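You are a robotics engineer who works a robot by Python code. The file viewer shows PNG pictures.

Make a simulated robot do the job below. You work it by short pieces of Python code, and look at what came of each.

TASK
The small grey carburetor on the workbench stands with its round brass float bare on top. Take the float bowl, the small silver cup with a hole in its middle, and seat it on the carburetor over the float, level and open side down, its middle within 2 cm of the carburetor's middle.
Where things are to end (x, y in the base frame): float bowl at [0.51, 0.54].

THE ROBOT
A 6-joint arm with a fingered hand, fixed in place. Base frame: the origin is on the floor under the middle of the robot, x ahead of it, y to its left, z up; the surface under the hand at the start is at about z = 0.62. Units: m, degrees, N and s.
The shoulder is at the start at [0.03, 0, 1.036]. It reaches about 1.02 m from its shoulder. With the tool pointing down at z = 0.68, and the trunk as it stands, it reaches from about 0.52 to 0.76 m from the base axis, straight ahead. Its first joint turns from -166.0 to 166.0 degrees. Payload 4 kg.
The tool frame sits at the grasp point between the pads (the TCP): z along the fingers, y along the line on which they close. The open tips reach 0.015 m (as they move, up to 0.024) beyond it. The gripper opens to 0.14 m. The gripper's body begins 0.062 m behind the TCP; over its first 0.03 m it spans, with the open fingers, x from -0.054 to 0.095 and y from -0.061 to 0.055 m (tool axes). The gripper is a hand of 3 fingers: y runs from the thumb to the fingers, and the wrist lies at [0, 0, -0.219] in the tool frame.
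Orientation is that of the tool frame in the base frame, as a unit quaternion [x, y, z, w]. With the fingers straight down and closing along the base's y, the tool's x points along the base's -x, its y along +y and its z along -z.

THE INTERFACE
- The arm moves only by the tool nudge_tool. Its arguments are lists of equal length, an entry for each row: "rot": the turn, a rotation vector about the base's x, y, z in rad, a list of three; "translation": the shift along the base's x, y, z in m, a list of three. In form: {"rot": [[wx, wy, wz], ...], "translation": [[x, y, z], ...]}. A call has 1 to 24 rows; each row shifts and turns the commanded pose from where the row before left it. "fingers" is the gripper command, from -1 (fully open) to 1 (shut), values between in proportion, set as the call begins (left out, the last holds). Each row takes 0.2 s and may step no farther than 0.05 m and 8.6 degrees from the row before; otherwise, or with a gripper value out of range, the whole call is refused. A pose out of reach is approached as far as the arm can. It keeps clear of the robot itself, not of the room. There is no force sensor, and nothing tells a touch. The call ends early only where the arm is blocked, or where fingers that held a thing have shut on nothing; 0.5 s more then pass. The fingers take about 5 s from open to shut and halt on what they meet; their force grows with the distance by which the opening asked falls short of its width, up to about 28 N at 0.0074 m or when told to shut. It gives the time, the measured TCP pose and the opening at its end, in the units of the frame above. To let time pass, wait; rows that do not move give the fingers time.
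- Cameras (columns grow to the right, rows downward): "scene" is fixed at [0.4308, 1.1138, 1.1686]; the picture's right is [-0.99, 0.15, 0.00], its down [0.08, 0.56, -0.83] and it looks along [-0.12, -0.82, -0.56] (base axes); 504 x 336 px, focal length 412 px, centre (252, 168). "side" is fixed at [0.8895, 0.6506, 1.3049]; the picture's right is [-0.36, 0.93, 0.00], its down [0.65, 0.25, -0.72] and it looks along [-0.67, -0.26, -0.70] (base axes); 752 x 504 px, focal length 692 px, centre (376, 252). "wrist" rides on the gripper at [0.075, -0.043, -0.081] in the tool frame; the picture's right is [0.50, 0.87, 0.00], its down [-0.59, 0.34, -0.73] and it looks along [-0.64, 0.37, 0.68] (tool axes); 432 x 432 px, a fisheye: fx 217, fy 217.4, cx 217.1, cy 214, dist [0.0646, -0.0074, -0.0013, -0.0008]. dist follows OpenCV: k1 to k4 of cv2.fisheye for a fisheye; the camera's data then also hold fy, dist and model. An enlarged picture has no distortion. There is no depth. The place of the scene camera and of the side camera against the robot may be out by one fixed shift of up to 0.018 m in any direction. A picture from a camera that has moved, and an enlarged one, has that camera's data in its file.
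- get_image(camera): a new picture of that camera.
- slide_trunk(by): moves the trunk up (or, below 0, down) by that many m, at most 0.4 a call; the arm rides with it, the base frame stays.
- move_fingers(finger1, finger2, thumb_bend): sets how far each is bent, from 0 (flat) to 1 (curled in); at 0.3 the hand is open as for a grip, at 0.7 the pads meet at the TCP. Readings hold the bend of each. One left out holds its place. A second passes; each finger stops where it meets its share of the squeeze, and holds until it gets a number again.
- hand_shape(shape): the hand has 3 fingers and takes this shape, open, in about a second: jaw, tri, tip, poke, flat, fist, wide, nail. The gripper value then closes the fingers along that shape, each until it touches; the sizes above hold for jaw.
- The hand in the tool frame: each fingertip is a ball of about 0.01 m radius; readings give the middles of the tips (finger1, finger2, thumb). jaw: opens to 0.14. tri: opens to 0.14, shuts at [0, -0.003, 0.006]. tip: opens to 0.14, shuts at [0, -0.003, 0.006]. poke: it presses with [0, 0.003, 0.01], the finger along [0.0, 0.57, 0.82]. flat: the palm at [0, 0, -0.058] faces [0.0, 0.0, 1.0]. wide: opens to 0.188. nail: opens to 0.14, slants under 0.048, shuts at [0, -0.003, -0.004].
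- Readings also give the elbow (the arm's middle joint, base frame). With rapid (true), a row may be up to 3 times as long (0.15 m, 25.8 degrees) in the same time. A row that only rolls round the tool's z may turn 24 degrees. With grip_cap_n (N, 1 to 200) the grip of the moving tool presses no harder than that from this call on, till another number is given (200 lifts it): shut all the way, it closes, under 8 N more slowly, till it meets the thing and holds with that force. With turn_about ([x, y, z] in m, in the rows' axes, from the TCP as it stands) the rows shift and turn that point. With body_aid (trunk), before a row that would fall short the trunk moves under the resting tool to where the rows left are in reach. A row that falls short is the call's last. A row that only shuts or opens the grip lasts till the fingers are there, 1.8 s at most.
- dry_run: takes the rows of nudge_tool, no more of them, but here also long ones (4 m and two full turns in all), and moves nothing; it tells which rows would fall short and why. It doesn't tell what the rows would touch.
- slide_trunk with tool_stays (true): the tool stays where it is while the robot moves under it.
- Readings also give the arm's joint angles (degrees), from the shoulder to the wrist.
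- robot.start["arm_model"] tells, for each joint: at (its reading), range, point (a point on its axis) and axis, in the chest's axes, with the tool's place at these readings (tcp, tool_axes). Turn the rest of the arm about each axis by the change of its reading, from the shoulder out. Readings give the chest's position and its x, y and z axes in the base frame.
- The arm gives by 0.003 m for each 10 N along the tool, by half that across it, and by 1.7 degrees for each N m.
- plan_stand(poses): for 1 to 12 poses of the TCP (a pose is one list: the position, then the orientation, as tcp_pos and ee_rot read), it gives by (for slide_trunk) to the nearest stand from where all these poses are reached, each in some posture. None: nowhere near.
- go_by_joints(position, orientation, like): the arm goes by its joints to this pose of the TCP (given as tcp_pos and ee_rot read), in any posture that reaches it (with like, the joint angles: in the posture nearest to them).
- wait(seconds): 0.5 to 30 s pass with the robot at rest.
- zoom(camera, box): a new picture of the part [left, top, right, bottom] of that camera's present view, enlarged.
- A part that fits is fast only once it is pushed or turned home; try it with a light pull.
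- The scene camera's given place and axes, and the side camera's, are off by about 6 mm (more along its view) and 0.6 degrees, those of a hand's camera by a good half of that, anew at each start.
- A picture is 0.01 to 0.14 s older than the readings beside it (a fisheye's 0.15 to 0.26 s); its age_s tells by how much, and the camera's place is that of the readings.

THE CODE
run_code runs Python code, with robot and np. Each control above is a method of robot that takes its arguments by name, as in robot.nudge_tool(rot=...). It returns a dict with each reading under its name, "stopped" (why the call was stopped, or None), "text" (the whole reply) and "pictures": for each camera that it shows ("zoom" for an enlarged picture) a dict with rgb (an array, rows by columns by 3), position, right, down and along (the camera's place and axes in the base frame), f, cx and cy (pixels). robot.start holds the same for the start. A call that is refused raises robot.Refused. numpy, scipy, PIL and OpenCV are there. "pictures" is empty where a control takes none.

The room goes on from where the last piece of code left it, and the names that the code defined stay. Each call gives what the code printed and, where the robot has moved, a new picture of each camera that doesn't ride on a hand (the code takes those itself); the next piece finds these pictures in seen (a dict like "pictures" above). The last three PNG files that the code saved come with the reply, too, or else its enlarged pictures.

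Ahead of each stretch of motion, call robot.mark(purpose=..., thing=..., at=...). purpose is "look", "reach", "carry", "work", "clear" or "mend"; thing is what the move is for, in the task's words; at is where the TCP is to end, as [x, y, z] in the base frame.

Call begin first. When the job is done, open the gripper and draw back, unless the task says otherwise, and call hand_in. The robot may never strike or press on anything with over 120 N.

Request:
begin()

```text
The code runs in /workdir/runs/start0.
time_s: 0.0
tcp_pos: [0.5277, 0.2527, 0.9265]
ee_rot: [-0.001, 1.0, 0.0, 0.0]
finger_gap: 0.1402
shape: jaw
bend: [0.3, 0.3, 0.3]
fingertips: [[0.0701, 0.0402, 0.0057], [-0.07, 0.04, 0.0057], [-0.0004, -0.0794, 0.0063]]
joint angles: [-26.9, 31.2, 0.0, 126.8, 0.0, 90.0, -63.0]
elbow: [0.1991, 0.0834, 1.3467]
trunk travel left (down, up): [-0.036, 0.554]
chest position: [0.001, -0.0007, 1.037]
chest axes: [[1.0, -0.0002, -0.0002], [0.0002, 1.0, -0.0002], [0.0002, 0.0002, 1.0]]
at 0 s; pictures: scene, side
```

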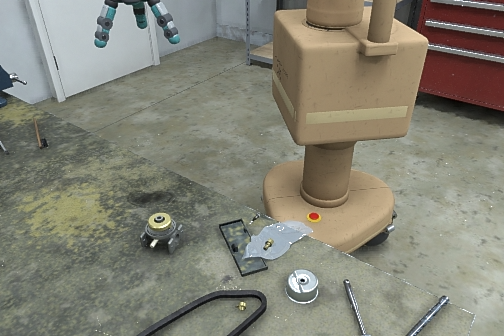

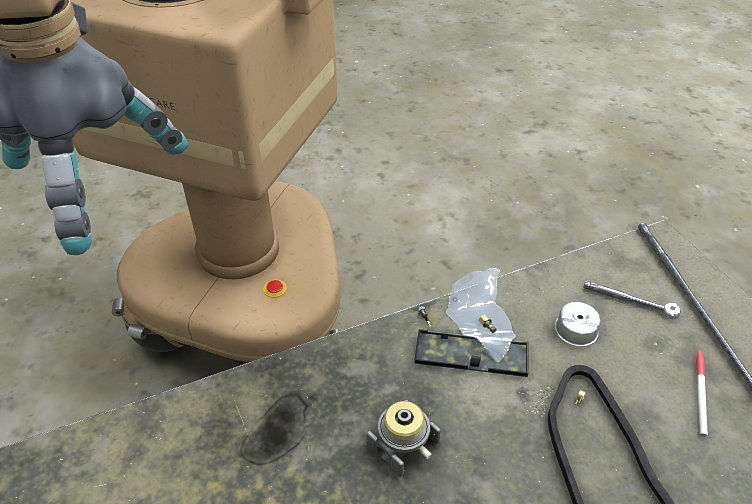

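```python
from PIL import Image
print(robot.start.keys())
print(robot.start['arm_model'])
Z={}
def zm(cam,box,name):
    r=robot.zoom(camera=cam,box=box)
    p=r['pictures']['zoom']; Z[name]=p
    Image.fromarray(p['rgb']).save(name+'.png')
    print(name,p['rgb'].shape,{k:v for k,v in p.items() if k!='rgb'})
    return p
zm('side',[535,280,625,370],'sb')
zm('side',[355,390,455,490],'sc')
zm('scene',[272,256,332,316],'cb')
```

```text
dict_keys(['stopped', 'text', 'time_s', 'tcp_pos', 'ee_rot', 'finger_gap', 'shape', 'bend', 'fingertips', 'joint angles', 'elbow', 'trunk travel left (down, up)', 'chest position', 'chest axes', 'pictures', 'arm_model'])
{'at': [-26.95, 31.2, 0.0, 126.79, -0.01, 89.99, -63.04], 'range': [[-164.0, 164.0], [-52.0, 84.0], [0.0, 0.0], [28.0, 167.0], [-164.0, 164.0], [-115.0, 115.0], [-172.0, 172.0]], 'point': [[0.0298, -0.0001, -0.1654], [0.0298, -0.0002, 0.0003], [0.0802, 0.0255, 0.0937], [0.1978, 0.0852, 0.3117], [0.4377, 0.2072, 0.1105], [0.5268, 0.2525, 0.1105], [0.5268, 0.2525, 0.0455]], 'axis': [[0.0002, 0.0002, -1.0], [0.0, 0.0, 0.0], [0.0, 0.0, 0.0], [0.0, 0.0, 0.0], [0.8914, 0.4532, 0.0003], [-0.4532, 0.8914, -0.0001], [0.0003, 0.0001, -1.0]], 'slides': [False, False, False, False, False, False, False], 'tcp': [0.5269, 0.2526, -0.1085], 'tool_axes': [[-1.0, 0.0002, -0.0003], [0.0003, 1.0, 0.0001], [0.0003, 0.0001, -1.0]]}
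sb (504, 752, 3) {'position': array([0.8895, 0.6506, 1.3049]), 'right': array([-0.3589,  0.9334,  0.    ]), 'down': array([ 0.6493,  0.2497, -0.7184]), 'along': array([-0.6705, -0.2579, -0.6956]), 'f': 3877.2, 'cx': -766.4, 'cy': -156.8, 'age_s': 0.03}
sc (504, 752, 3) {'position': array([0.8895, 0.6506, 1.3049]), 'right': array([-0.3589,  0.9334,  0.    ]), 'down': array([ 0.6493,  0.2497, -0.7184]), 'along': array([-0.6705, -0.2579, -0.6956]), 'f': 3489.5, 'cx': 229.8, 'cy': -695.5, 'age_s': 0.03}
cb (336, 504, 3) {'position': array([0.4308, 1.1138, 1.1686]), 'right': array([-0.9892,  0.1463,  0.    ]), 'down': array([ 0.0826,  0.5586, -0.8253]), 'along': array([-0.1208, -0.8164, -0.5647]), 'f': 2310.1, 'cx': -28.0, 'cy': -492.8, 'age_s': 0.035}
at 0 s; pictures: sb.png, sc.png, cb.png
```

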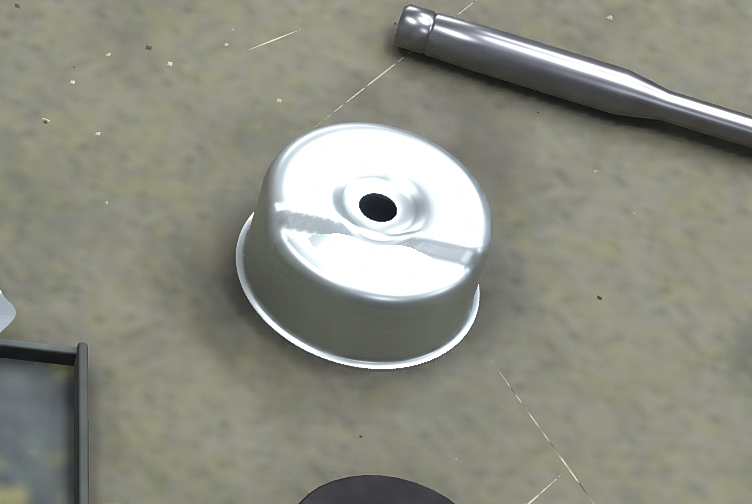

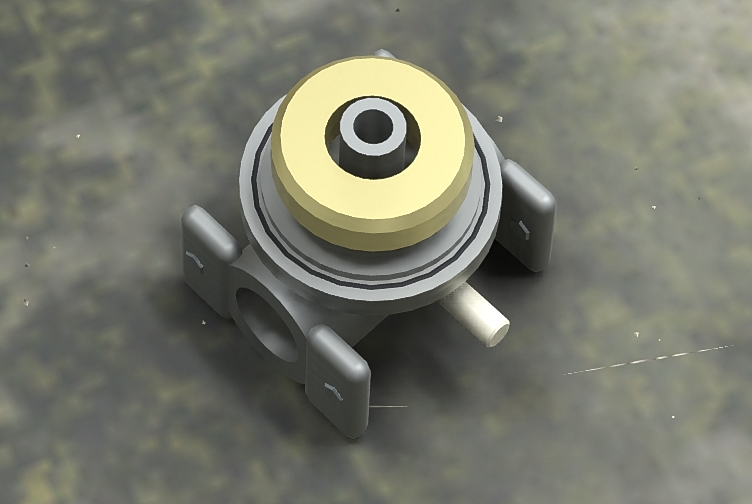

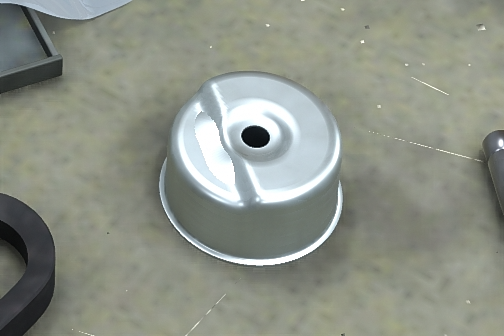

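```python
zm('scene',[130,200,190,260],'cc')
r=robot.get_image(camera='wrist'); w0=r['pictures']['wrist']; Image.fromarray(w0['rgb']).save('w0.png')
print({k:v for k,v in w0.items() if k!='rgb'})
for c in ['scene','side']: print({k:v for k,v in robot.start['pictures'][c].items() if k!='rgb'})
zm('side',[0,60,220,280],'sh')
```

```text
cc (336, 504, 3) {'position': array([0.4308, 1.1138, 1.1686]), 'right': array([-0.9892,  0.1463,  0.    ]), 'down': array([ 0.0826,  0.5586, -0.8253]), 'along': array([-0.1208, -0.8164, -0.5647]), 'f': 2310.1, 'cx': 767.2, 'cy': -179.2, 'age_s': 0.035}
{'position': array([0.4511, 0.2104, 1.0088]), 'right': array([-5.000e-01,  8.661e-01, -7.000e-04]), 'down': array([0.5868, 0.3394, 0.7352]), 'along': array([ 0.6369,  0.3671, -0.6779]), 'f': 217.0, 'cx': 217.1, 'cy': 214.0, 'fy': 217.4, 'dist': array([ 0.0646, -0.0074, -0.0013, -0.0008]), 'model': 'fisheye', 'age_s': 0.187}
{'position': array([0.4308, 1.1138, 1.1686]), 'right': array([-0.9892,  0.1463,  0.    ]), 'down': array([ 0.0826,  0.5586, -0.8253]), 'along': array([-0.1208, -0.8164, -0.5647]), 'f': 412.5, 'cx': 252.0, 'cy': 168.0, 'age_s': 0.035}
{'position': array([0.8895, 0.6506, 1.3049]), 'right': array([-0.3589,  0.9334,  0.    ]), 'down': array([ 0.6493,  0.2497, -0.7184]), 'along': array([-0.6705, -0.2579, -0.6956]), 'f': 692.4, 'cx': 376.0, 'cy': 252.0, 'age_s': 0.03}
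sh (504, 752, 3) {'position': array([0.8895, 0.6506, 1.3049]), 'right': array([-0.3589,  0.9334,  0.    ]), 'down': array([ 0.6493,  0.2497, -0.7184]), 'along': array([-0.6705, -0.2579, -0.6956]), 'f': 1586.1, 'cx': 861.4, 'cy': 439.9, 'age_s': 0.03}
at 0 s; pictures: cc.png, w0.png, sh.png
```

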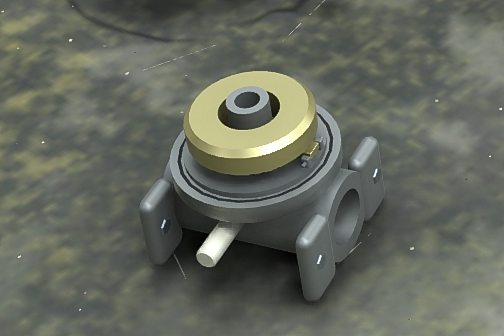

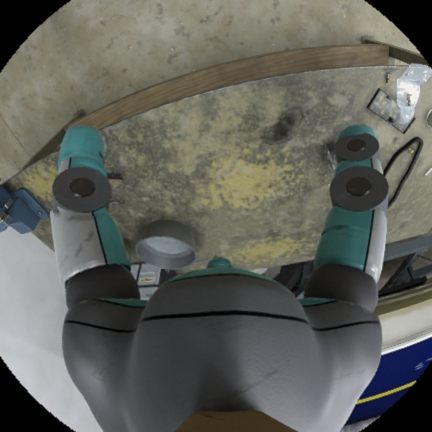

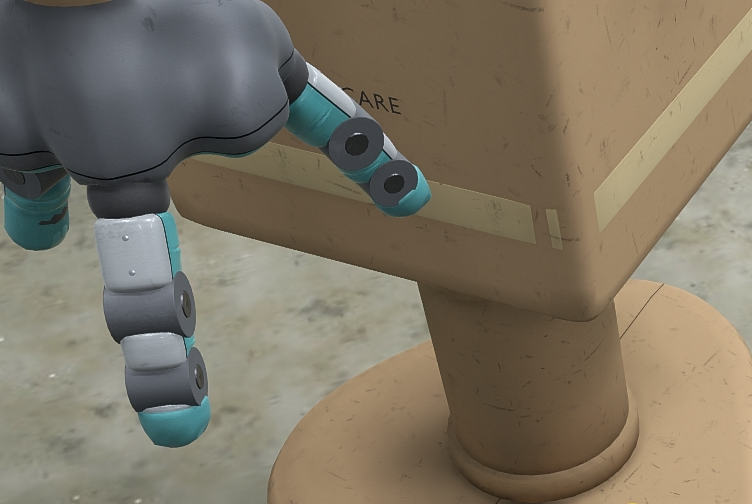

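```python
from scipy.spatial.transform import Rotation as Rot
import cv2
def ray(p,u,v):
    if p.get('model')=='fisheye':
        K=np.array([[p['f'],0,p['cx']],[0,p['fy'],p['cy']],[0,0,1.]])
        x,y=cv2.fisheye.undistortPoints(np.array([[[u,v]]],float),K,np.array(p['dist']))[0,0]
    else:
        x,y=(u-p['cx'])/p['f'],(v-p['cy'])/p['f']
    d=np.array(p['along'])+x*np.array(p['right'])+y*np.array(p['down'])
    return np.array(p['position'],float),d/np.linalg.norm(d)
def proj(p,X):
    X=np.atleast_2d(X)-np.array(p['position'])
    c=np.stack([X@p['right'],X@p['down'],X@p['along']],1)
    if p.get('model')=='fisheye':
        K=np.array([[p['f'],0,p['cx']],[0,p['fy'],p['cy']],[0,0,1.]])
        return cv2.fisheye.projectPoints(c[None],np.zeros(3),np.zeros(3),K,np.array(p['dist']))[0][0]
    return np.stack([p['cx']+p['f']*c[:,0]/c[:,2],p['cy']+p['f']*c[:,1]/c[:,2]],1)
def tri(rays):
    A=np.zeros((3,3));b=np.zeros(3)
    for o,d in rays:
        M=np.eye(3)-np.outer(d,d);A+=M;b+=M@o
    X=np.linalg.solve(A,b)
    return X,[np.linalg.norm(np.cross(X-o,d)) for o,d in rays]
def onz(p,u,v,z):
    o,d=ray(p,u,v);return o+d*(z-o[2])/d[2]
np.set_printoptions(precision=4,suppress=True)
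print('bowl hole',tri([ray(Z['sb'],378,207),ray(Z['cb'],255.5,136.5)]))
print('post',tri([ray(Z['sc'],373,126),ray(Z['cc'],247,100)]))
print('pipe end',tri([ray(Z['sc'],498,334),ray(Z['cc'],206,259)]))
s=robot.start
R0=Rot.from_quat(s['ee_rot']);tips=R0.apply(s['fingertips'])+s['tcp_pos']
print(tips, proj(Z['sh'],tips))
zm('scene',[85,0,185,60],'ch'); print(proj(Z['ch'],tips))
def ov(p,pts,name,circ=None):
    im=p['rgb'].copy()
    for i,(u,v) in enumerate(proj(p,pts)):
        cv2.circle(im,(int(round(u)),int(round(v))),1,(255,0,0),-1)
        if circ: cv2.circle(im,(int(round(u)),int(round(v))),int(circ*p['f']/((pts[i]-p['position'])@p['along'])),(255,0,0),1)
    Image.fromarray(im).save(name)
ov(Z['sh'],tips,'a.png',0.01);ov(Z['ch'],tips,'b.png',0.01)
```

```text
bowl hole (array([0.2838, 0.6877, 0.6533]), [np.float64(0.004459414960960748), np.float64(0.004459414960960701)])
post (array([0.5103, 0.5374, 0.6826]), [np.float64(0.003999790910332074), np.float64(0.003999790910332009)])
pipe end (array([0.5262, 0.5714, 0.6478]), [np.float64(0.0036376150066137554), np.float64(0.0036376150066138035)])
[[0.4575 0.2928 0.9208]
 [0.5976 0.2928 0.9208]
 [0.5283 0.1733 0.9202]] [[424.0857 210.4551]
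 [206.6272 431.5773]
 [ 69.8311 246.0134]]
ch (336, 504, 3) {'position': array([0.4308, 1.1138, 1.1686]), 'right': array([-0.9892,  0.1463,  0.    ]), 'down': array([ 0.0826,  0.5586, -0.8253]), 'along': array([-0.1208, -0.8164, -0.5647]), 'f': 2079.1, 'cx': 841.7, 'cy': 846.7, 'age_s': 0.035}
[[464.1412 197.6807]
 [ 91.3288 214.2962]
 [298.9128 122.2729]]
at 0 s; pictures: ch.png, a.png, b.png
```

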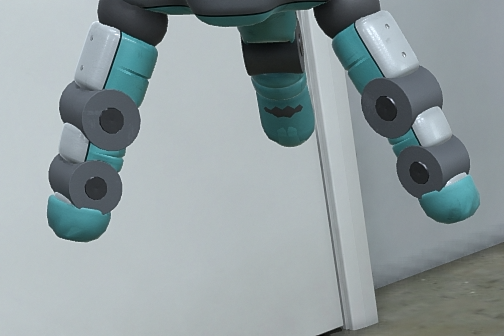

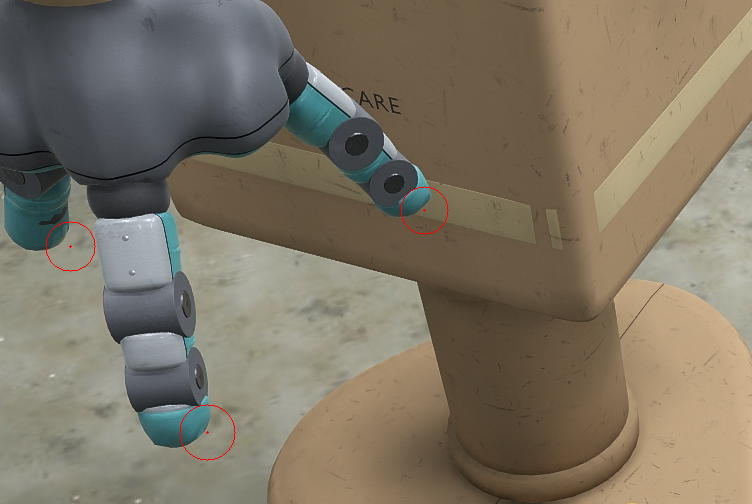

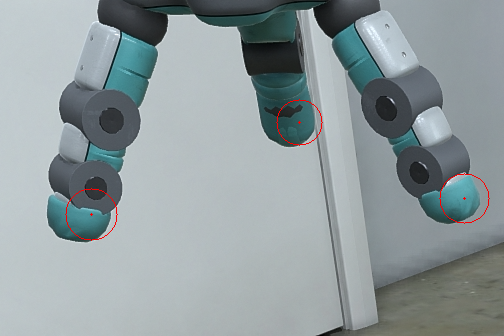

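```python
def big(p,box,s,name,pts=None):
    l,t,r_,b=box
    im=cv2.resize(p['rgb'][t:b,l:r_],None,fx=s,fy=s,interpolation=cv2.INTER_CUBIC)
    if pts is not None:
        for (u,v) in proj(p,pts):
            cv2.circle(im,(int(round((u-l)*s)),int(round((v-t)*s))),1,(255,0,0),-1)
    Image.fromarray(im).save(name)
def circ(c,r,n=72):
    a=np.linspace(0,2*np.pi,n,endpoint=False)
    return np.array(c)+r*np.stack([np.cos(a),np.sin(a),0*a],1)
from scipy.optimize import least_squares
def fitc(p,uv,z):
    P=np.array([onz(p,u,v,z) for u,v in uv])
    f=lambda q:np.hypot(P[:,0]-q[0],P[:,1]-q[1])-q[2]
    s=least_squares(f,[*P[:,:2].mean(0),0.02]);return s.x,np.abs(s.fun).max()
def fitax(p,uv,xy,z0):
    def f(q):
        P=np.array([onz(p,u,v,q[0]) for u,v in uv]);return np.hypot(P[:,0]-xy[0],P[:,1]-xy[1])-q[1]
    s=least_squares(f,[z0,0.02]);return s.x,np.abs(s.fun).max()
big(Z['sb'],[215,105,515,385],3,'a.png')
big(Z['sc'],[220,40,520,330],3,'b.png')
big(Z['cc'],[150,55,370,240],4,'c.png')
```

```text
at 0 s; pictures: a.png, b.png, c.png
```

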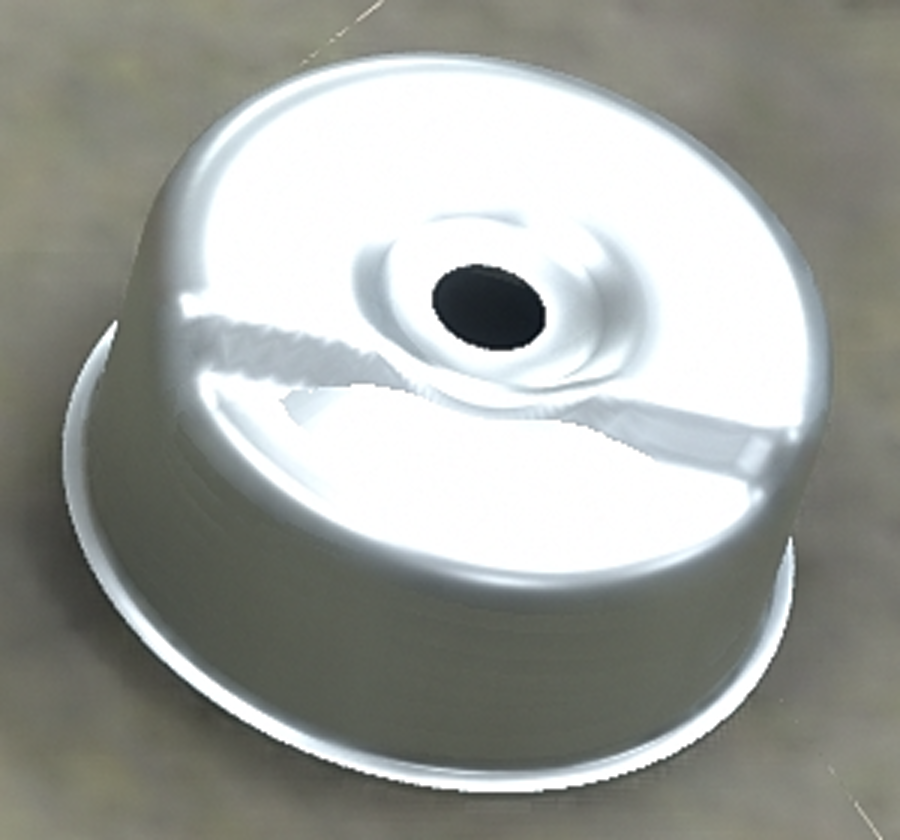

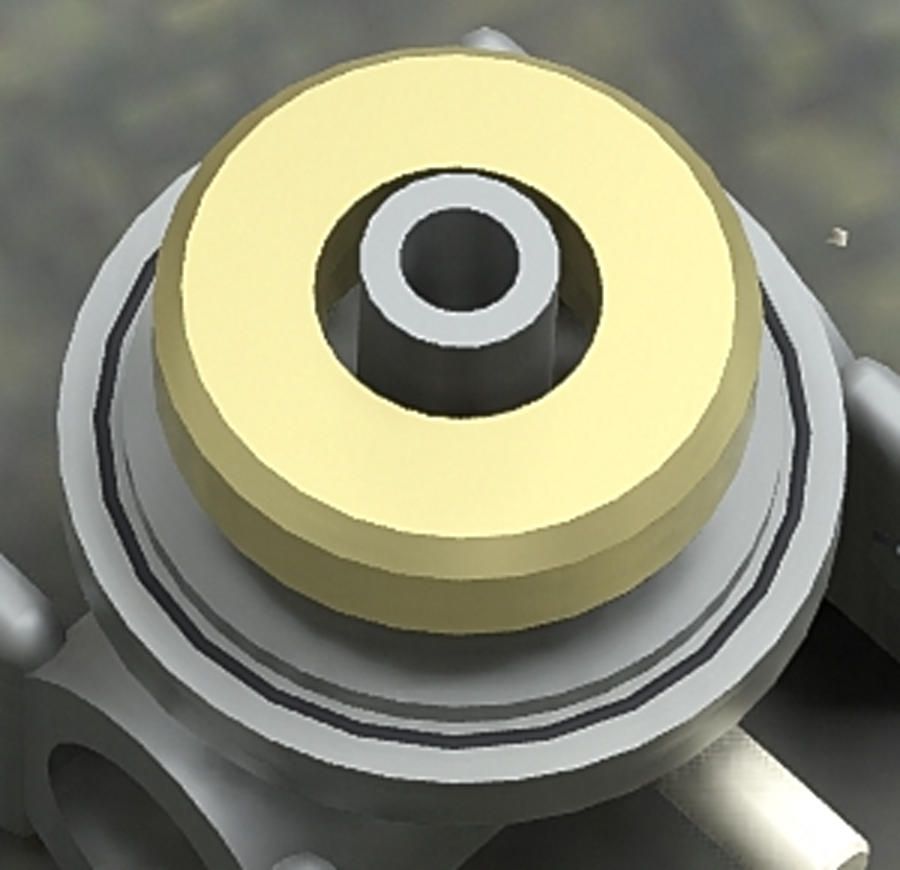

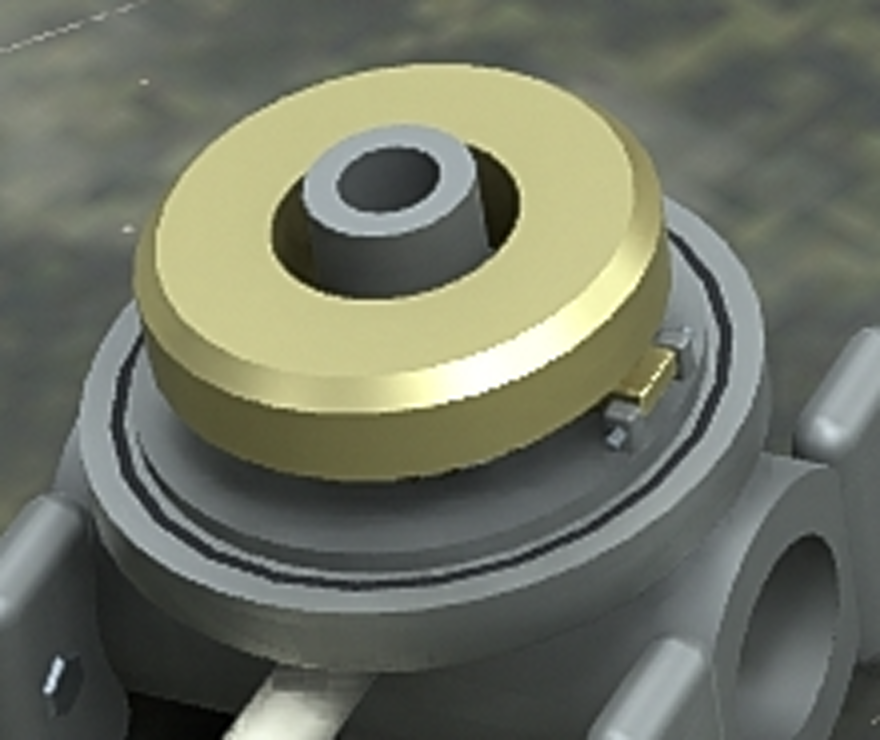

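```python
def un(pts,l,t,s): return [(l+u/s,t+v/s) for u,v in pts]
h=onz(Z['sb'],*un([(489,307)],215,105,3)[0],0.6533);print(h)
rim=un([(115,322),(80,375),(63,450),(75,545),(125,632),(200,702),(300,753),(400,782),(500,793),(600,782),(700,738),(770,665),(795,580)],215,105,3)
print('rim',fitax(Z['sb'],rim,h[:2],0.63),fitc(Z['sb'],rim,0.628))
top=un([(200,135),(260,90),(330,62),(420,52),(520,62),(620,98),(700,145),(770,210),(815,290)],215,105,3)
print('top',fitax(Z['sb'],top,h[:2],0.65))
pc=onz(Z['sc'],*un([(460,260)],220,40,3)[0],0.6826);print(pc)
fl=un([(195,165),(100,270),(58,420),(80,550),(150,660),(300,757),(450,783),(600,755),(750,660),(830,530),(848,430),(820,305)],220,40,3)
print('flange',fitax(Z['sc'],fl,pc[:2],0.66))
ft=un([(182,290),(220,420),(320,505),(455,538),(600,503),(700,410),(736,295),(690,160),(600,85),(455,53),(300,95),(215,180)],220,40,3)
print('float top',fitax(Z['sc'],ft,pc[:2],0.68))
fo=un([(153,320),(200,462),(310,546),(455,579),(610,542),(720,448),(762,320)],220,40,3)
print('float out',fitax(Z['sc'],fo,pc[:2],0.68))
sp=un([(123,420),(150,530),(220,622),(320,682),(450,706),(600,675),(720,590),(775,490)],220,40,3)
print('spigot',fitax(Z['sc'],sp,pc[:2],0.66))
gk=un([(102,420),(112,505),(200,648),(362,732),(455,742),(545,732),(700,655),(795,508),(803,430)],220,40,3)
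print('gasket',fitax(Z['sc'],gk,pc[:2],0.66))
h2=onz(Z['cb'],255.5,136.5,0.6533)
print('rim scene',fitax(Z['cb'],[(165,160),(159,185),(168,217),(195,247),(225,261),(260,266),(300,258),(330,235),(343,200)],h2[:2],0.63))
```

```text
[0.2786 0.6857 0.6533]
rim (array([0.63  , 0.0269]), np.float64(0.00044663175989541337)) (array([0.2768, 0.6857, 0.0269]), np.float64(0.000403588463913071))
top (array([0.6541, 0.0242]), np.float64(0.00020420606484176929))
[0.5065 0.535  0.6826]
flange (array([0.6617, 0.0277]), np.float64(0.0005227870283243986))
float top (array([0.6789, 0.0192]), np.float64(0.0004273926481622205))
float out (array([0.6764, 0.021 ]), np.float64(0.0005238095769032371))
spigot (array([0.6635, 0.0231]), np.float64(0.00034297241847629917))
gasket (array([0.6614, 0.0246]), np.float64(0.0002611310958484138))
rim scene (array([0.6303, 0.0263]), np.float64(0.0003209290079897939))
at 0 s; pictures: none, as the robot has not moved
```

```python
def Q(yaw): return (Rot.from_euler('z',yaw,degrees=True)*Rot.from_quat([0,1,0,0]))
p0=np.array(s['tcp_pos'])
for yaw in [0,25]:
  for B in ([0.28,0.695,0.65],[0.275,0.705,0.645]):
    B=np.array(B)
    print(yaw,B)
    r=robot.dry_run(rot=[[0,0,np.radians(yaw)],[0,0,0],[0,0,0],[0,0,0],[0,0,0]],translation=[list(B+[0,0,0.08]-p0),[0,0,-0.08],[0,0,0.08],list(np.array([0.51,0.54,B[2]])-B),[0,0,-0.047]])
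    print(r['text'])
    print(robot.plan_stand(poses=[list(B)+list(Q(yaw).as_quat()),[0.51,0.54,0.683]+list(Q(yaw).as_quat())])['text'])
```

```text
0 [0.28  0.695 0.65 ]
would fall short: row 2 (row 2: joint 2 at its end (1 is at the shoulder); short by 0.011 m and 0.0 degrees; another posture of the arm reaches the last pose; with body_aid the robot looks for a place from which the rows are in reach)
fingertips at the last pose, as now bent (base frame): [[0.439, 0.58, 0.678], [0.579, 0.58, 0.678], [0.509, 0.46, 0.678]]
by: None
0 [0.275 0.705 0.645]
would fall short: row 2 (row 2: joint 2 at its end (1 is at the shoulder); short by 0.028 m and 0.0 degrees; another posture of the arm reaches the last pose; with body_aid the robot looks for a place from which the rows are in reach)
fingertips at the last pose, as now bent (base frame): [[0.439, 0.58, 0.673], [0.579, 0.58, 0.673], [0.509, 0.46, 0.673]]
by: None
25 [0.28  0.695 0.65 ]
would fall short: row 2 (row 2: joint 2 at its end (1 is at the shoulder); short by 0.011 m and 0.0 degrees; another posture of the arm reaches the last pose; with body_aid the robot looks for a place from which the rows are in reach)
fingertips at the last pose, as now bent (base frame): [[0.429, 0.547, 0.678], [0.556, 0.606, 0.678], [0.543, 0.467, 0.678]]
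by: None
25 [0.275 0.705 0.645]
would fall short: row 2 (row 2: joint 2 at its end (1 is at the shoulder); short by 0.028 m and 0.0 degrees; another posture of the arm reaches the last pose; with body_aid the robot looks for a place from which the rows are in reach)
fingertips at the last pose, as now bent (base frame): [[0.429, 0.547, 0.673], [0.556, 0.606, 0.673], [0.543, 0.467, 0.673]]
by: None
at 0 s; pictures: scene, side
```

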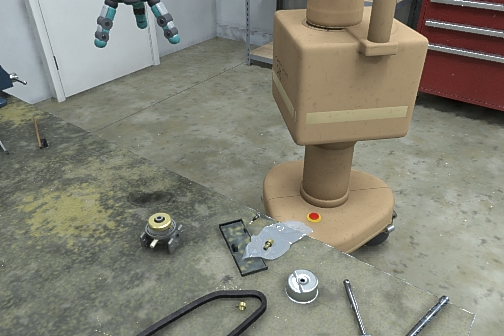

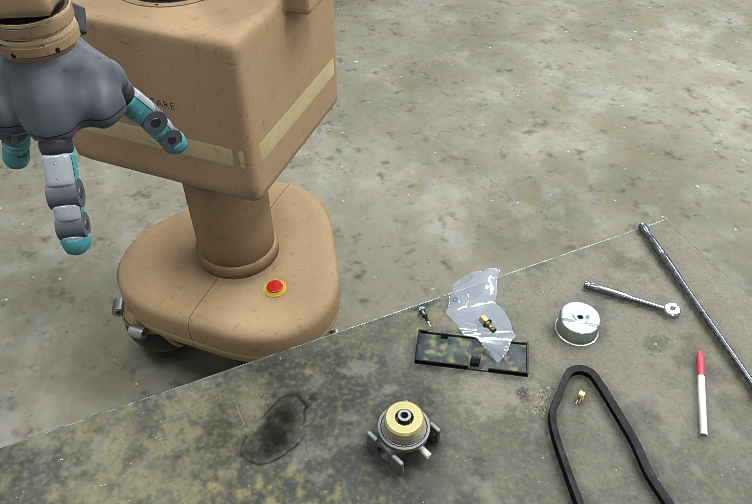

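```python
def corr(p,x):
    q=dict(p);R=Rot.from_rotvec(x[3:6])
    q['position']=np.array(p['position'])+x[:3]
    for k in ['right','down','along']: q[k]=R.apply(np.array(p[k]))
    return q
# known-point obs: (cam, pic, X, uv, sigma_m)
KO=[('side',Z['sh'],tips[0],(405,193),.003),('side',Z['sh'],tips[1],(175,417),.002),('side',Z['sh'],tips[2],(36,226),.002),
    ('scene',Z['ch'],tips[0],(451,198),.002),('scene',Z['ch'],tips[1],(78,216),.002),('scene',Z['ch'],tips[2],(288,124),.002)]
SO={'hole':[('side',Z['sb'],(378,207.3)),('scene',Z['cb'],(255.5,136.5))],
    'post':[('side',Z['sc'],(373.3,126.7)),('scene',Z['cc'],(247,100))],
    'pipe':[('side',Z['sc'],(498,334)),('scene',Z['cc'],(206,259))]}
def camx(x,c,p):
    if c=='side': return corr(p,np.r_[x[0:3]+x[12:15],x[3:6]])
    if c=='scene': return corr(p,np.r_[x[6:9]+x[12:15],x[9:12]])
    R=p['toolR']; return corr(p,np.r_[R.apply(x[15:18]),R.apply(x[18:21])])
def rr(p,uv,X):
    o,d=ray(p,*uv);e=(X-o)-d*((X-o)@d);return e
def bundle():
    names=list(SO)
    def f(x):
        r=[x[0:3]/.005,x[3:6]/.007,x[6:9]/.005,x[9:12]/.007,x[12:15]/.008,x[15:18]/.0025,x[18:21]/.004]
        for c,p,X,uv,sg in KO: r.append(rr(camx(x,c,p),uv,X)/sg)
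        for i,n in enumerate(names):
            X=x[21+3*i:24+3*i]
            for c,p,uv in SO[n]: r.append(rr(camx(x,c,p),uv,X)/.0005)
            if n=='post': r.append((X[:2]-[0.51,0.54])/.003)
            if n=='hole': r.append([(X[2]-0.0243-0.62)/.004])
        return np.concatenate(r)
    x0=np.r_[np.zeros(21),np.concatenate([tri([ray(p,*uv) for c,p,uv in SO[n]])[0] for n in names])]
    s_=least_squares(f,x0,x_scale=0.01);C=np.linalg.inv(s_.jac.T@s_.jac);sd=np.sqrt(np.diag(C))
    print('cost',s_.cost,s_.x[:21].reshape(-1,3))
    P={}
    for i,n in enumerate(names): P[n]=s_.x[21+3*i:24+3*i];print(n,P[n],sd[21+3*i:24+3*i])
    return s_.x,P
xc,P=bundle()
for z in [0.65]:
  B=np.r_[P['hole'][:2],z]
  print(np.hypot(B[0]-0.031,B[1]))
  for d in [0,0.005,0.01]:
    print(robot.dry_run(rot=[[0,0,0.3]],translation=[list(B+[0,d,0]-p0)])['text'])
```

```text
cost 2.7519537868553505 [[-0.0019  0.0003 -0.0047]
 [ 0.0003 -0.005  -0.0022]
 [-0.      0.0009  0.0026]
 [-0.0042 -0.0017 -0.0008]
 [-0.0049  0.0029 -0.0055]
 [-0.     -0.     -0.    ]
 [-0.      0.      0.    ]]
hole [0.2817 0.69   0.6472] [0.0028 0.003  0.0029]
post [0.5085 0.541  0.6801] [0.0017 0.0022 0.0022]
pipe [0.5243 0.5745 0.6453] [0.0019 0.0024 0.0025]
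0.7341051608194086
would fall short: row 1 (row 1: joint 2 at its end (1 is at the shoulder); short by 0.007 m and 0.0 degrees; no clear posture reaches the last pose from here; it does with the tool turned by [14.0, 4.0, 0.0] degrees about the base axes; with body_aid the robot looks for a place from which the rows are in reach)
fingertips at the last pose, as now bent (base frame): [[0.202, 0.708, 0.645], [0.336, 0.749, 0.645], [0.305, 0.614, 0.645]]
would fall short: row 1 (row 1: joint 2 at its end (1 is at the shoulder); short by 0.011 m and 0.0 degrees; no clear posture reaches the last pose from here; it does with the tool turned by [14.0, 4.0, 0.0] degrees about the base axes; with body_aid the robot looks for a place from which the rows are in reach)
fingertips at the last pose, as now bent (base frame): [[0.202, 0.713, 0.645], [0.336, 0.754, 0.645], [0.305, 0.619, 0.645]]
would fall short: row 1 (row 1: joint 2 at its end (1 is at the shoulder); short by 0.016 m and 0.0 degrees; no clear posture reaches the last pose from here; it does with the tool turned by [14.0, 4.0, 0.0] degrees about the base axes; with body_aid the robot looks for a place from which the rows are in reach)
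fingertips at the last pose, as now bent (base frame): [[0.202, 0.718, 0.645], [0.336, 0.759, 0.645], [0.305, 0.624, 0.645]]
at 0 s; pictures: scene, side
```

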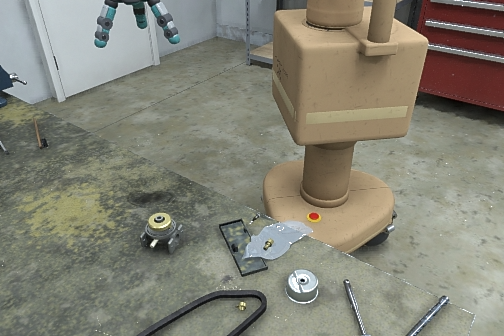

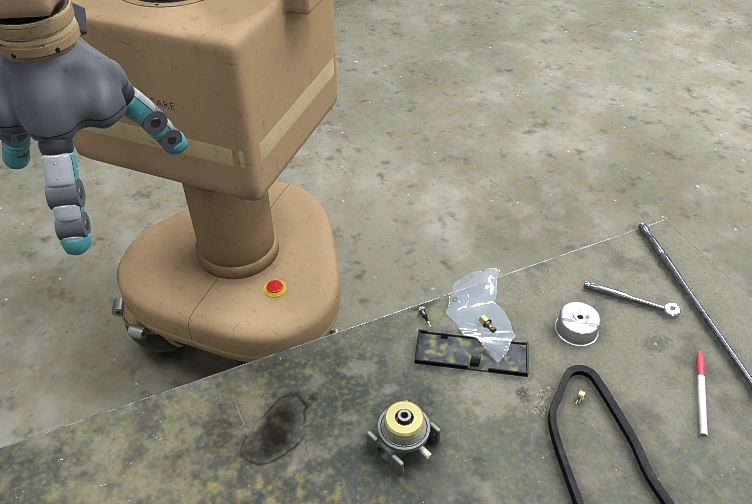

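```python
for dz in [0.025,0.033]:
  for d in [0,0.006,0.012]:
    B=np.r_[P['hole'][:2],0.648+dz]
    print(dz,d,robot.dry_run(rot=[[0,0,0.3]],translation=[list(B+[0,d,0]-p0)])['text'].split('\n')[0])
S=camx(xc,'side',robot.start['pictures']['side'])
for n,uv in dict(ratchet=(587,285),ratchet2=(630,299),belt=(580,368),tray=(528,345),bag=(514,335),bag2=(499,272),bag3=(497,300)).items():
    X=onz(S,*uv,0.627);d=X[:2]-P['hole'][:2];print(n,X,np.hypot(*d),np.degrees(np.arctan2(d[1],d[0])))
```

```text
0.025 0 every row is in reach
0.025 0.006 every row is in reach
0.025 0.012 every row is in reach
0.033 0 every row is in reach
0.033 0.006 every row is in reach
0.033 0.012 every row is in reach
ratchet [0.2044 0.6905 0.627 ] 0.07730523955490338 179.5969953618323
ratchet2 [0.2096 0.7461 0.627 ] 0.09134960435634674 142.11615057572968
belt [0.3421 0.7033 0.627 ] 0.06187112106794709 12.399368919041203
tray [0.3302 0.6389 0.627 ] 0.0704102328320574 -46.47872583656521
bag [0.321  0.6196 0.627 ] 0.0806043073271131 -60.813347760221525
bag2 [0.2223 0.5768 0.627 ] 0.127862253941826 -117.70512490189006
bag3 [0.2722 0.5863 0.627 ] 0.10410586874922324 -95.21852971812342
at 0 s; pictures: scene, side
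```

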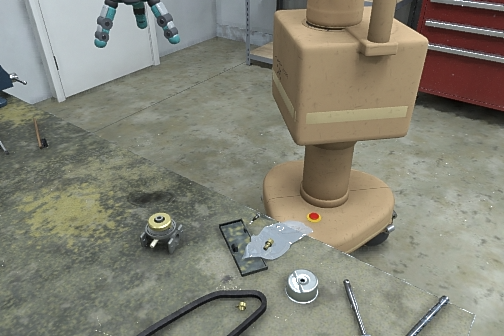

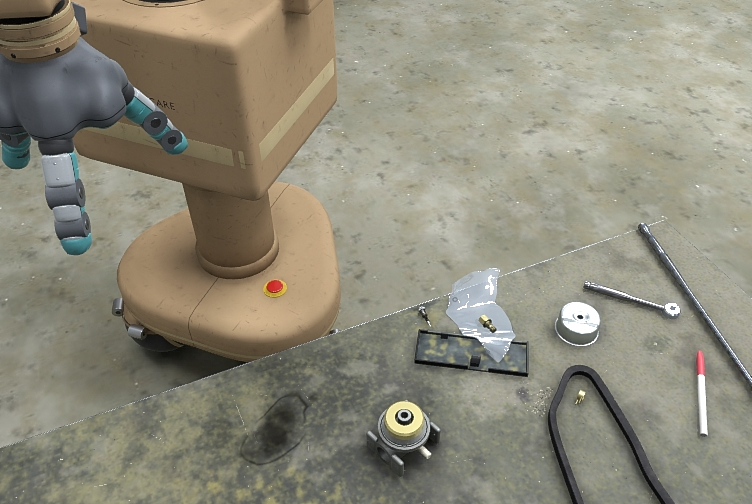

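```python
def rows(dp,drot,n):
    t=np.linspace(0,1,n+1);s_=np.diff((1-np.cos(np.pi*t))/2)
    return dict(translation=[list(map(float,np.array(dp)*k)) for k in s_],rot=[list(map(float,np.array(drot)*k)) for k in s_])
def go(pos,R,n,**kw):
    global last,cmdp,cmdR
    dp=np.array(pos)-cmdp;dr=(R*cmdR.inv()).as_rotvec()
    last=robot.nudge_tool(**rows(dp,dr,n),**kw);cmdp=np.array(pos,float);cmdR=R
    print(last['text']);return last
robot.mark(purpose='reach',thing='float bowl',at=[0.282,0.690,0.652])
last=robot.slide_trunk(by=-0.03);print(last['text'])
cmdp=np.array(last['tcp_pos']);cmdR=Rot.from_quat(last['ee_rot'])
go([0.2817,0.690,0.705],Q(15),18,fingers=-0.1)
def wr(name):
    r=robot.get_image(camera='wrist');p=r['pictures']['wrist'];p['toolR']=Rot.from_quat(last['ee_rot']);p['tcp']=np.array(last['tcp_pos']);Z[name]=p
    Image.fromarray(p['rgb']).resize((864,864),Image.BICUBIC).save(name+'.png');return p
wr('w1');print(proj(Z['w1'],P['hole']),proj(Z['w1'],P['post']))
```

```text
time_s: 1.1
tcp_pos: [0.5265, 0.2543, 0.8974]
ee_rot: [-0.001, 1.0, 0.0, 0.0]
finger_gap: 0.1402
shape: jaw
bend: [0.3, 0.3, 0.3]
fingertips: [[0.0701, 0.0402, 0.0057], [-0.07, 0.04, 0.0057], [-0.0004, -0.0794, 0.0063]]
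joint angles: [-27.0, 31.2, 0.0, 126.8, 0.0, 90.0, -63.0]
elbow: [0.1959, 0.0879, 1.3206]
trunk travel left (down, up): [-0.006, 0.584]
chest position: [0.0005, 0.0004, 1.0063]
chest axes: [[1.0, 0.0, -0.0003], [0.0, 1.0, -0.0002], [0.0003, 0.0002, 1.0]]
time_s: 5.1
tcp_pos: [0.2816, 0.6869, 0.7052]
ee_rot: [-0.129, 0.992, -0.001, -0.001]
finger_gap: 0.0772
shape: jaw
bend: [0.48, 0.48, 0.48]
fingertips: [[0.0422, 0.0243, 0.0068], [-0.0425, 0.0243, 0.0065], [-0.0003, -0.0484, 0.0055]]
joint angles: [-69.9, 74.0, 0.0, 122.8, -0.1, 90.1, -34.9]
elbow: [0.1495, 0.3294, 1.1074]
joints allow a turn about the tool's z of: [200.0, -130.0]
trunk travel left (down, up): [-0.006, 0.584]
chest position: [0.0003, 0.0005, 1.0063]
chest axes: [[1.0, 0.0, -0.0001], [0.0, 1.0, -0.0003], [0.0001, 0.0003, 1.0]]
[[218.3652 156.6515]] [[ -5.8857 229.7996]]
at 5 s; pictures: scene, side, w1.png
```

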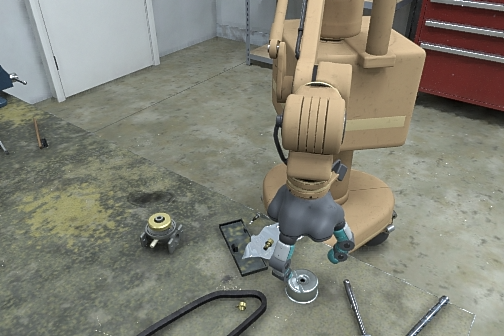

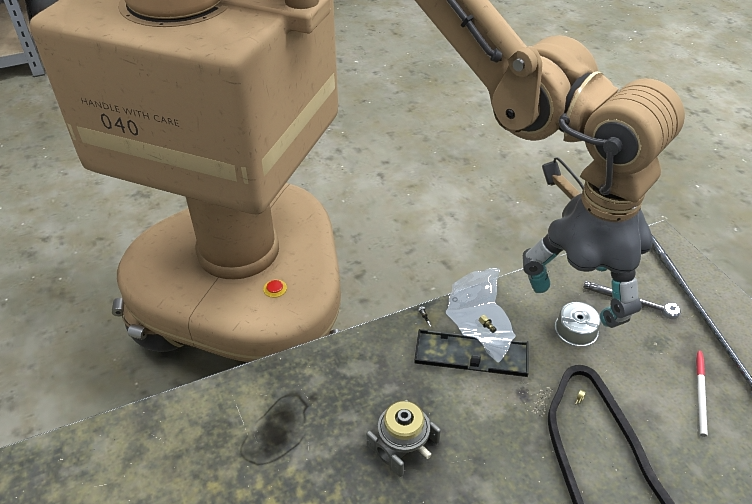

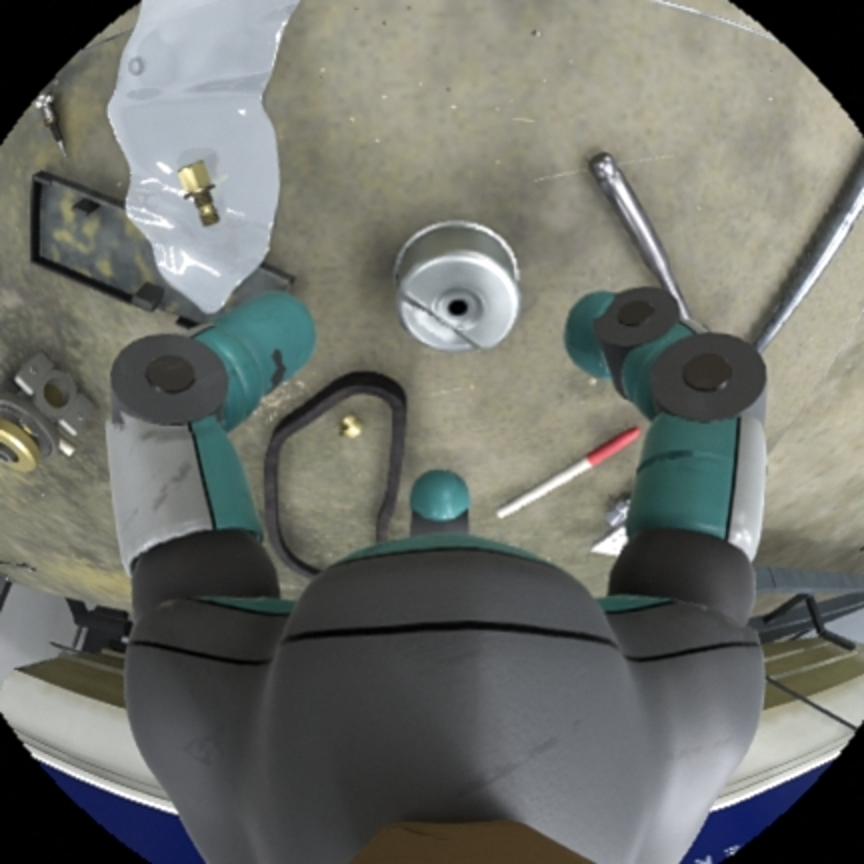

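```python
def wz(box,name):
    p=zm('wrist',box,name);p['toolR']=Rot.from_quat(last['ee_rot']);p['tcp']=np.array(last['tcp_pos']);return p
L1=last
tips1=Rot.from_quat(last['ee_rot']).apply(last['fingertips'])+last['tcp_pos']
wz([100,70,340,310],'w1z');zm('side',[510,250,650,355],'s1');zm('scene',[260,225,365,310],'c1')
ov(Z['w1z'],tips1,'a.png',0.01);ov(camx(xc,'side',Z['s1']),tips1,'b.png',0.01);ov(camx(xc,'scene',Z['c1']),tips1,'c.png',0.01)
```

```text
w1z (432, 432, 3) {'position': array([0.2198, 0.6272, 0.7876]), 'right': array([-0.7055,  0.7088, -0.0009]), 'down': array([0.4814, 0.48  , 0.7334]), 'along': array([ 0.5201,  0.517 , -0.6798]), 'f': 308.5, 'cx': 209.4, 'cy': 266.4, 'age_s': 0.201}
s1 (504, 752, 3) {'position': array([0.8895, 0.6506, 1.3049]), 'right': array([-0.3589,  0.9334,  0.    ]), 'down': array([ 0.6493,  0.2497, -0.7184]), 'along': array([-0.6705, -0.2579, -0.6956]), 'f': 3323.3, 'cx': -603.2, 'cy': 9.6, 'age_s': 0.044}
c1 (336, 504, 3) {'position': array([0.4308, 1.1138, 1.1686]), 'right': array([-0.9892,  0.1463,  0.    ]), 'down': array([ 0.0826,  0.5586, -0.8253]), 'along': array([-0.1208, -0.8164, -0.5647]), 'f': 1630.7, 'cx': 12.8, 'cy': -225.3, 'age_s': 0.049}
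at 5 s; pictures: a.png, b.png, c.png
```

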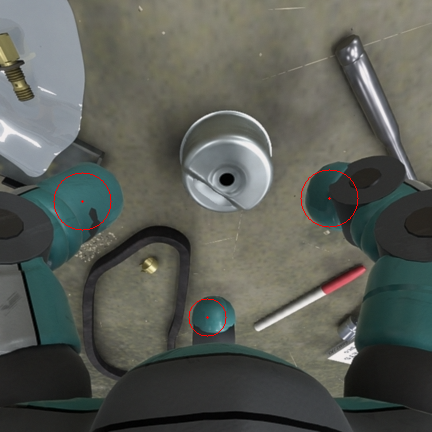

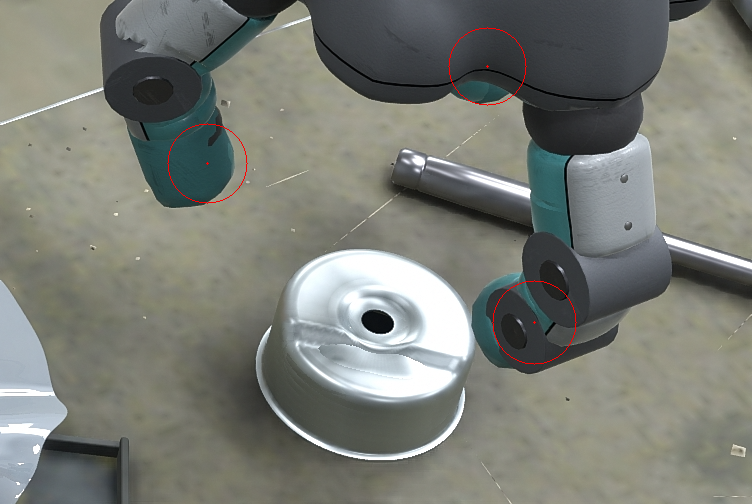

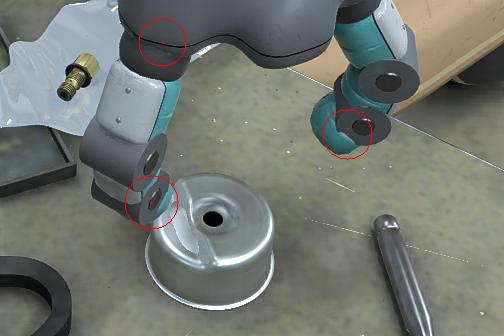

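```python
wz([185,100,275,190],'w1b');wz([0,170,72,242],'w1c');wz([184,215,256,287],'w1f')
print(proj(Z['w1f'],tips1[1]))
```

```text
w1b (432, 432, 3) {'position': array([0.2198, 0.6272, 0.7876]), 'right': array([-0.7055,  0.7088, -0.0009]), 'down': array([0.4814, 0.48  , 0.7334]), 'along': array([ 0.5201,  0.517 , -0.6798]), 'f': 921.4, 'cx': 154.0, 'cy': 533.8, 'age_s': 0.201}
w1c (432, 432, 3) {'position': array([0.2198, 0.6272, 0.7876]), 'right': array([-0.7055,  0.7088, -0.0009]), 'down': array([0.4814, 0.48  , 0.7334]), 'along': array([ 0.5201,  0.517 , -0.6798]), 'f': 648.5, 'cx': 926.7, 'cy': 250.5, 'age_s': 0.201}
w1f (432, 432, 3) {'position': array([0.2198, 0.6272, 0.7876]), 'right': array([-0.7055,  0.7088, -0.0009]), 'down': array([0.4814, 0.48  , 0.7334]), 'along': array([ 0.5201,  0.517 , -0.6798]), 'f': 1251.9, 'cx': 198.3, 'cy': -5.9, 'age_s': 0.201}
[[186.8868 201.2144]]
at 5 s; pictures: w1b.png, w1c.png, w1f.png
```

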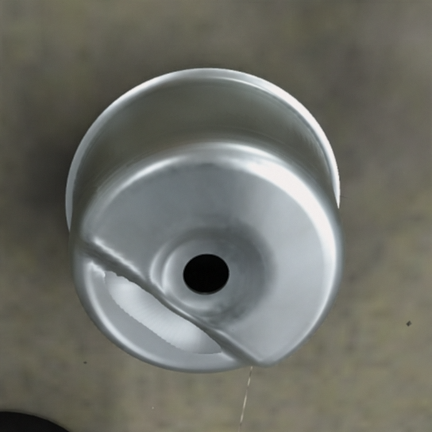

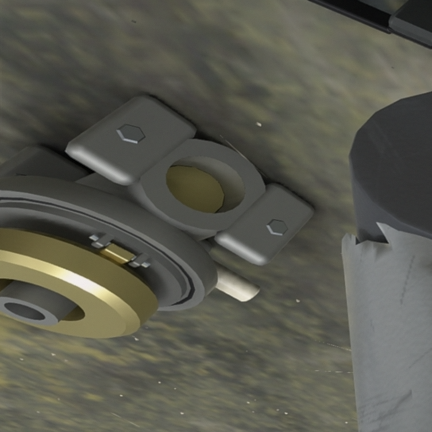

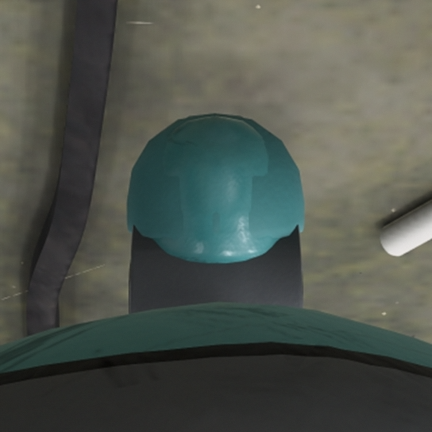

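```python
KO+= [('wrist',Z['w1f'],tips1[1],(216,196),.0008),('wrist',Z['w1z'],tips1[2],(91,197),.0012),('wrist',Z['w1z'],tips1[0],(335,194),.0012),
      ('side',Z['s1'],tips1[2],(190,166),.0015),('side',Z['s1'],tips1[1],(513,322),.002),('scene',Z['c1'],tips1[0],(339,131),.0015)]
SO['hole'].append(('wrist',Z['w1b'],(206,274)))
SO['post'].append(('wrist',Z['w1c'],(25,311)))
SO['sp1']=[('wrist',Z['w1b'],(408.5,323.5)),('side',Z['sb'],(599,297))]
SO['sp2']=[('wrist',Z['w1b'],(85,362)),('side',Z['sb'],(360,436)),('scene',Z['cb'],(107,233))]
xc,P=bundle()
W=camx(xc,'wrist',Z['w1b'])
hw=onz(W,206,274,P['hole'][2])
print(hw,fitax(W,[(66,200),(76,152),(110,104),(160,75),(205,68),(250,75),(300,107),(332,157),(340,200)],hw[:2],0.62))
Sb=camx(xc,'side',Z['sb']);hs=onz(Sb,378,207.3,P['hole'][2]);print(hs,fitax(Sb,rim,hs[:2],0.62))
```

```text
cost 10.38591332575196 [[-0.0007  0.0007 -0.0041]
 [-0.0006 -0.0053  0.0017]
 [-0.0012  0.0026  0.0029]
 [-0.0031  0.0017  0.0006]
 [-0.0048  0.0084 -0.0029]
 [-0.0003 -0.0027 -0.0025]
 [ 0.0024 -0.0018  0.0056]]
hole [0.278  0.6932 0.6449] [0.0007 0.0007 0.001 ]
post [0.5072 0.5441 0.6779] [0.0009 0.0008 0.001 ]
pipe [0.523  0.5778 0.6429] [0.001  0.001  0.0012]
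sp1 [0.2648 0.7446 0.621 ] [0.0008 0.0009 0.0013]
sp2 [0.3221 0.7015 0.6207] [0.0007 0.0007 0.001 ]
[0.278  0.6932 0.6449] (array([0.6221, 0.0264]), np.float64(0.0004260493059326763))
[0.2781 0.6933 0.6449] (array([0.6216, 0.0268]), np.float64(0.00043395191961978843))
at 5 s; pictures: none, as the robot has not moved
```

```python
cmdp=np.array(L1['tcp_pos'])
G=np.array([0.278,0.6932,0.642])
d=G-cmdp
print(robot.dry_run(rot=[[0,0,0]],translation=[list(d)])['text'])
t=robot.dry_run(rot=[[0,0,0]],translation=[list(d)])['text']
if t.startswith('every'):
    robot.mark(purpose='reach',thing='float bowl',at=list(G))
    rw=rows([0,0,d[2]],[0,0,0],7)
    for i,k in enumerate([0.2,0.4,0.3,0.1]):
        rw['translation'][i][0]=d[0]*k;rw['translation'][i][1]=d[1]*k
    last=robot.nudge_tool(**rw);cmdp=G.copy();print(last['text'])
    L2=last
    wz([120,110,320,310],'w2z');zm('side',[510,270,650,375],'s2');zm('scene',[255,245,360,330],'c2')
```

```text
every row is in reach
fingertips at the last pose, as now bent (base frame): [[0.232, 0.707, 0.636], [0.313, 0.729, 0.636], [0.291, 0.647, 0.636]]
time_s: 6.9
tcp_pos: [0.2779, 0.6938, 0.6418]
ee_rot: [-0.129, 0.992, -0.001, -0.001]
finger_gap: 0.0772
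shape: jaw
bend: [0.48, 0.48, 0.48]
fingertips: [[0.0422, 0.0243, 0.0068], [-0.0425, 0.0243, 0.0065], [-0.0003, -0.0484, 0.0055]]
joint angles: [-70.3, 83.0, 0.0, 124.5, -0.1, 90.1, -34.5]
elbow: [0.1534, 0.3407, 1.0493]
joints allow a turn about the tool's z of: [200.0, -130.0]
trunk travel left (down, up): [-0.006, 0.584]
chest position: [0.0003, 0.0006, 1.0063]
chest axes: [[1.0, 0.0, -0.0001], [0.0, 1.0, -0.0004], [0.0001, 0.0004, 1.0]]
w2z (432, 432, 3) {'position': array([0.2165, 0.6357, 0.7246]), 'right': array([-0.7046,  0.7096, -0.0004]), 'down': array([0.4827, 0.4797, 0.7327]), 'along': array([ 0.5201,  0.516 , -0.6806]), 'f': 411.4, 'cx': 208.6, 'cy': 225.6, 'age_s': 0.197}
s2 (504, 752, 3) {'position': array([0.8895, 0.6506, 1.3049]), 'right': array([-0.3589,  0.9334,  0.    ]), 'down': array([ 0.6493,  0.2497, -0.7184]), 'along': array([-0.6705, -0.2579, -0.6956]), 'f': 3323.3, 'cx': -603.2, 'cy': -86.4, 'age_s': 0.04}
c2 (336, 504, 3) {'position': array([0.4308, 1.1138, 1.1686]), 'right': array([-0.9892,  0.1463,  0.    ]), 'down': array([ 0.0826,  0.5586, -0.8253]), 'along': array([-0.1208, -0.8164, -0.5647]), 'f': 1630.7, 'cx': 32.6, 'cy': -304.4, 'age_s': 0.045}
at 7 s; pictures: scene, side, w2z.png, s2.png, c2.png
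```

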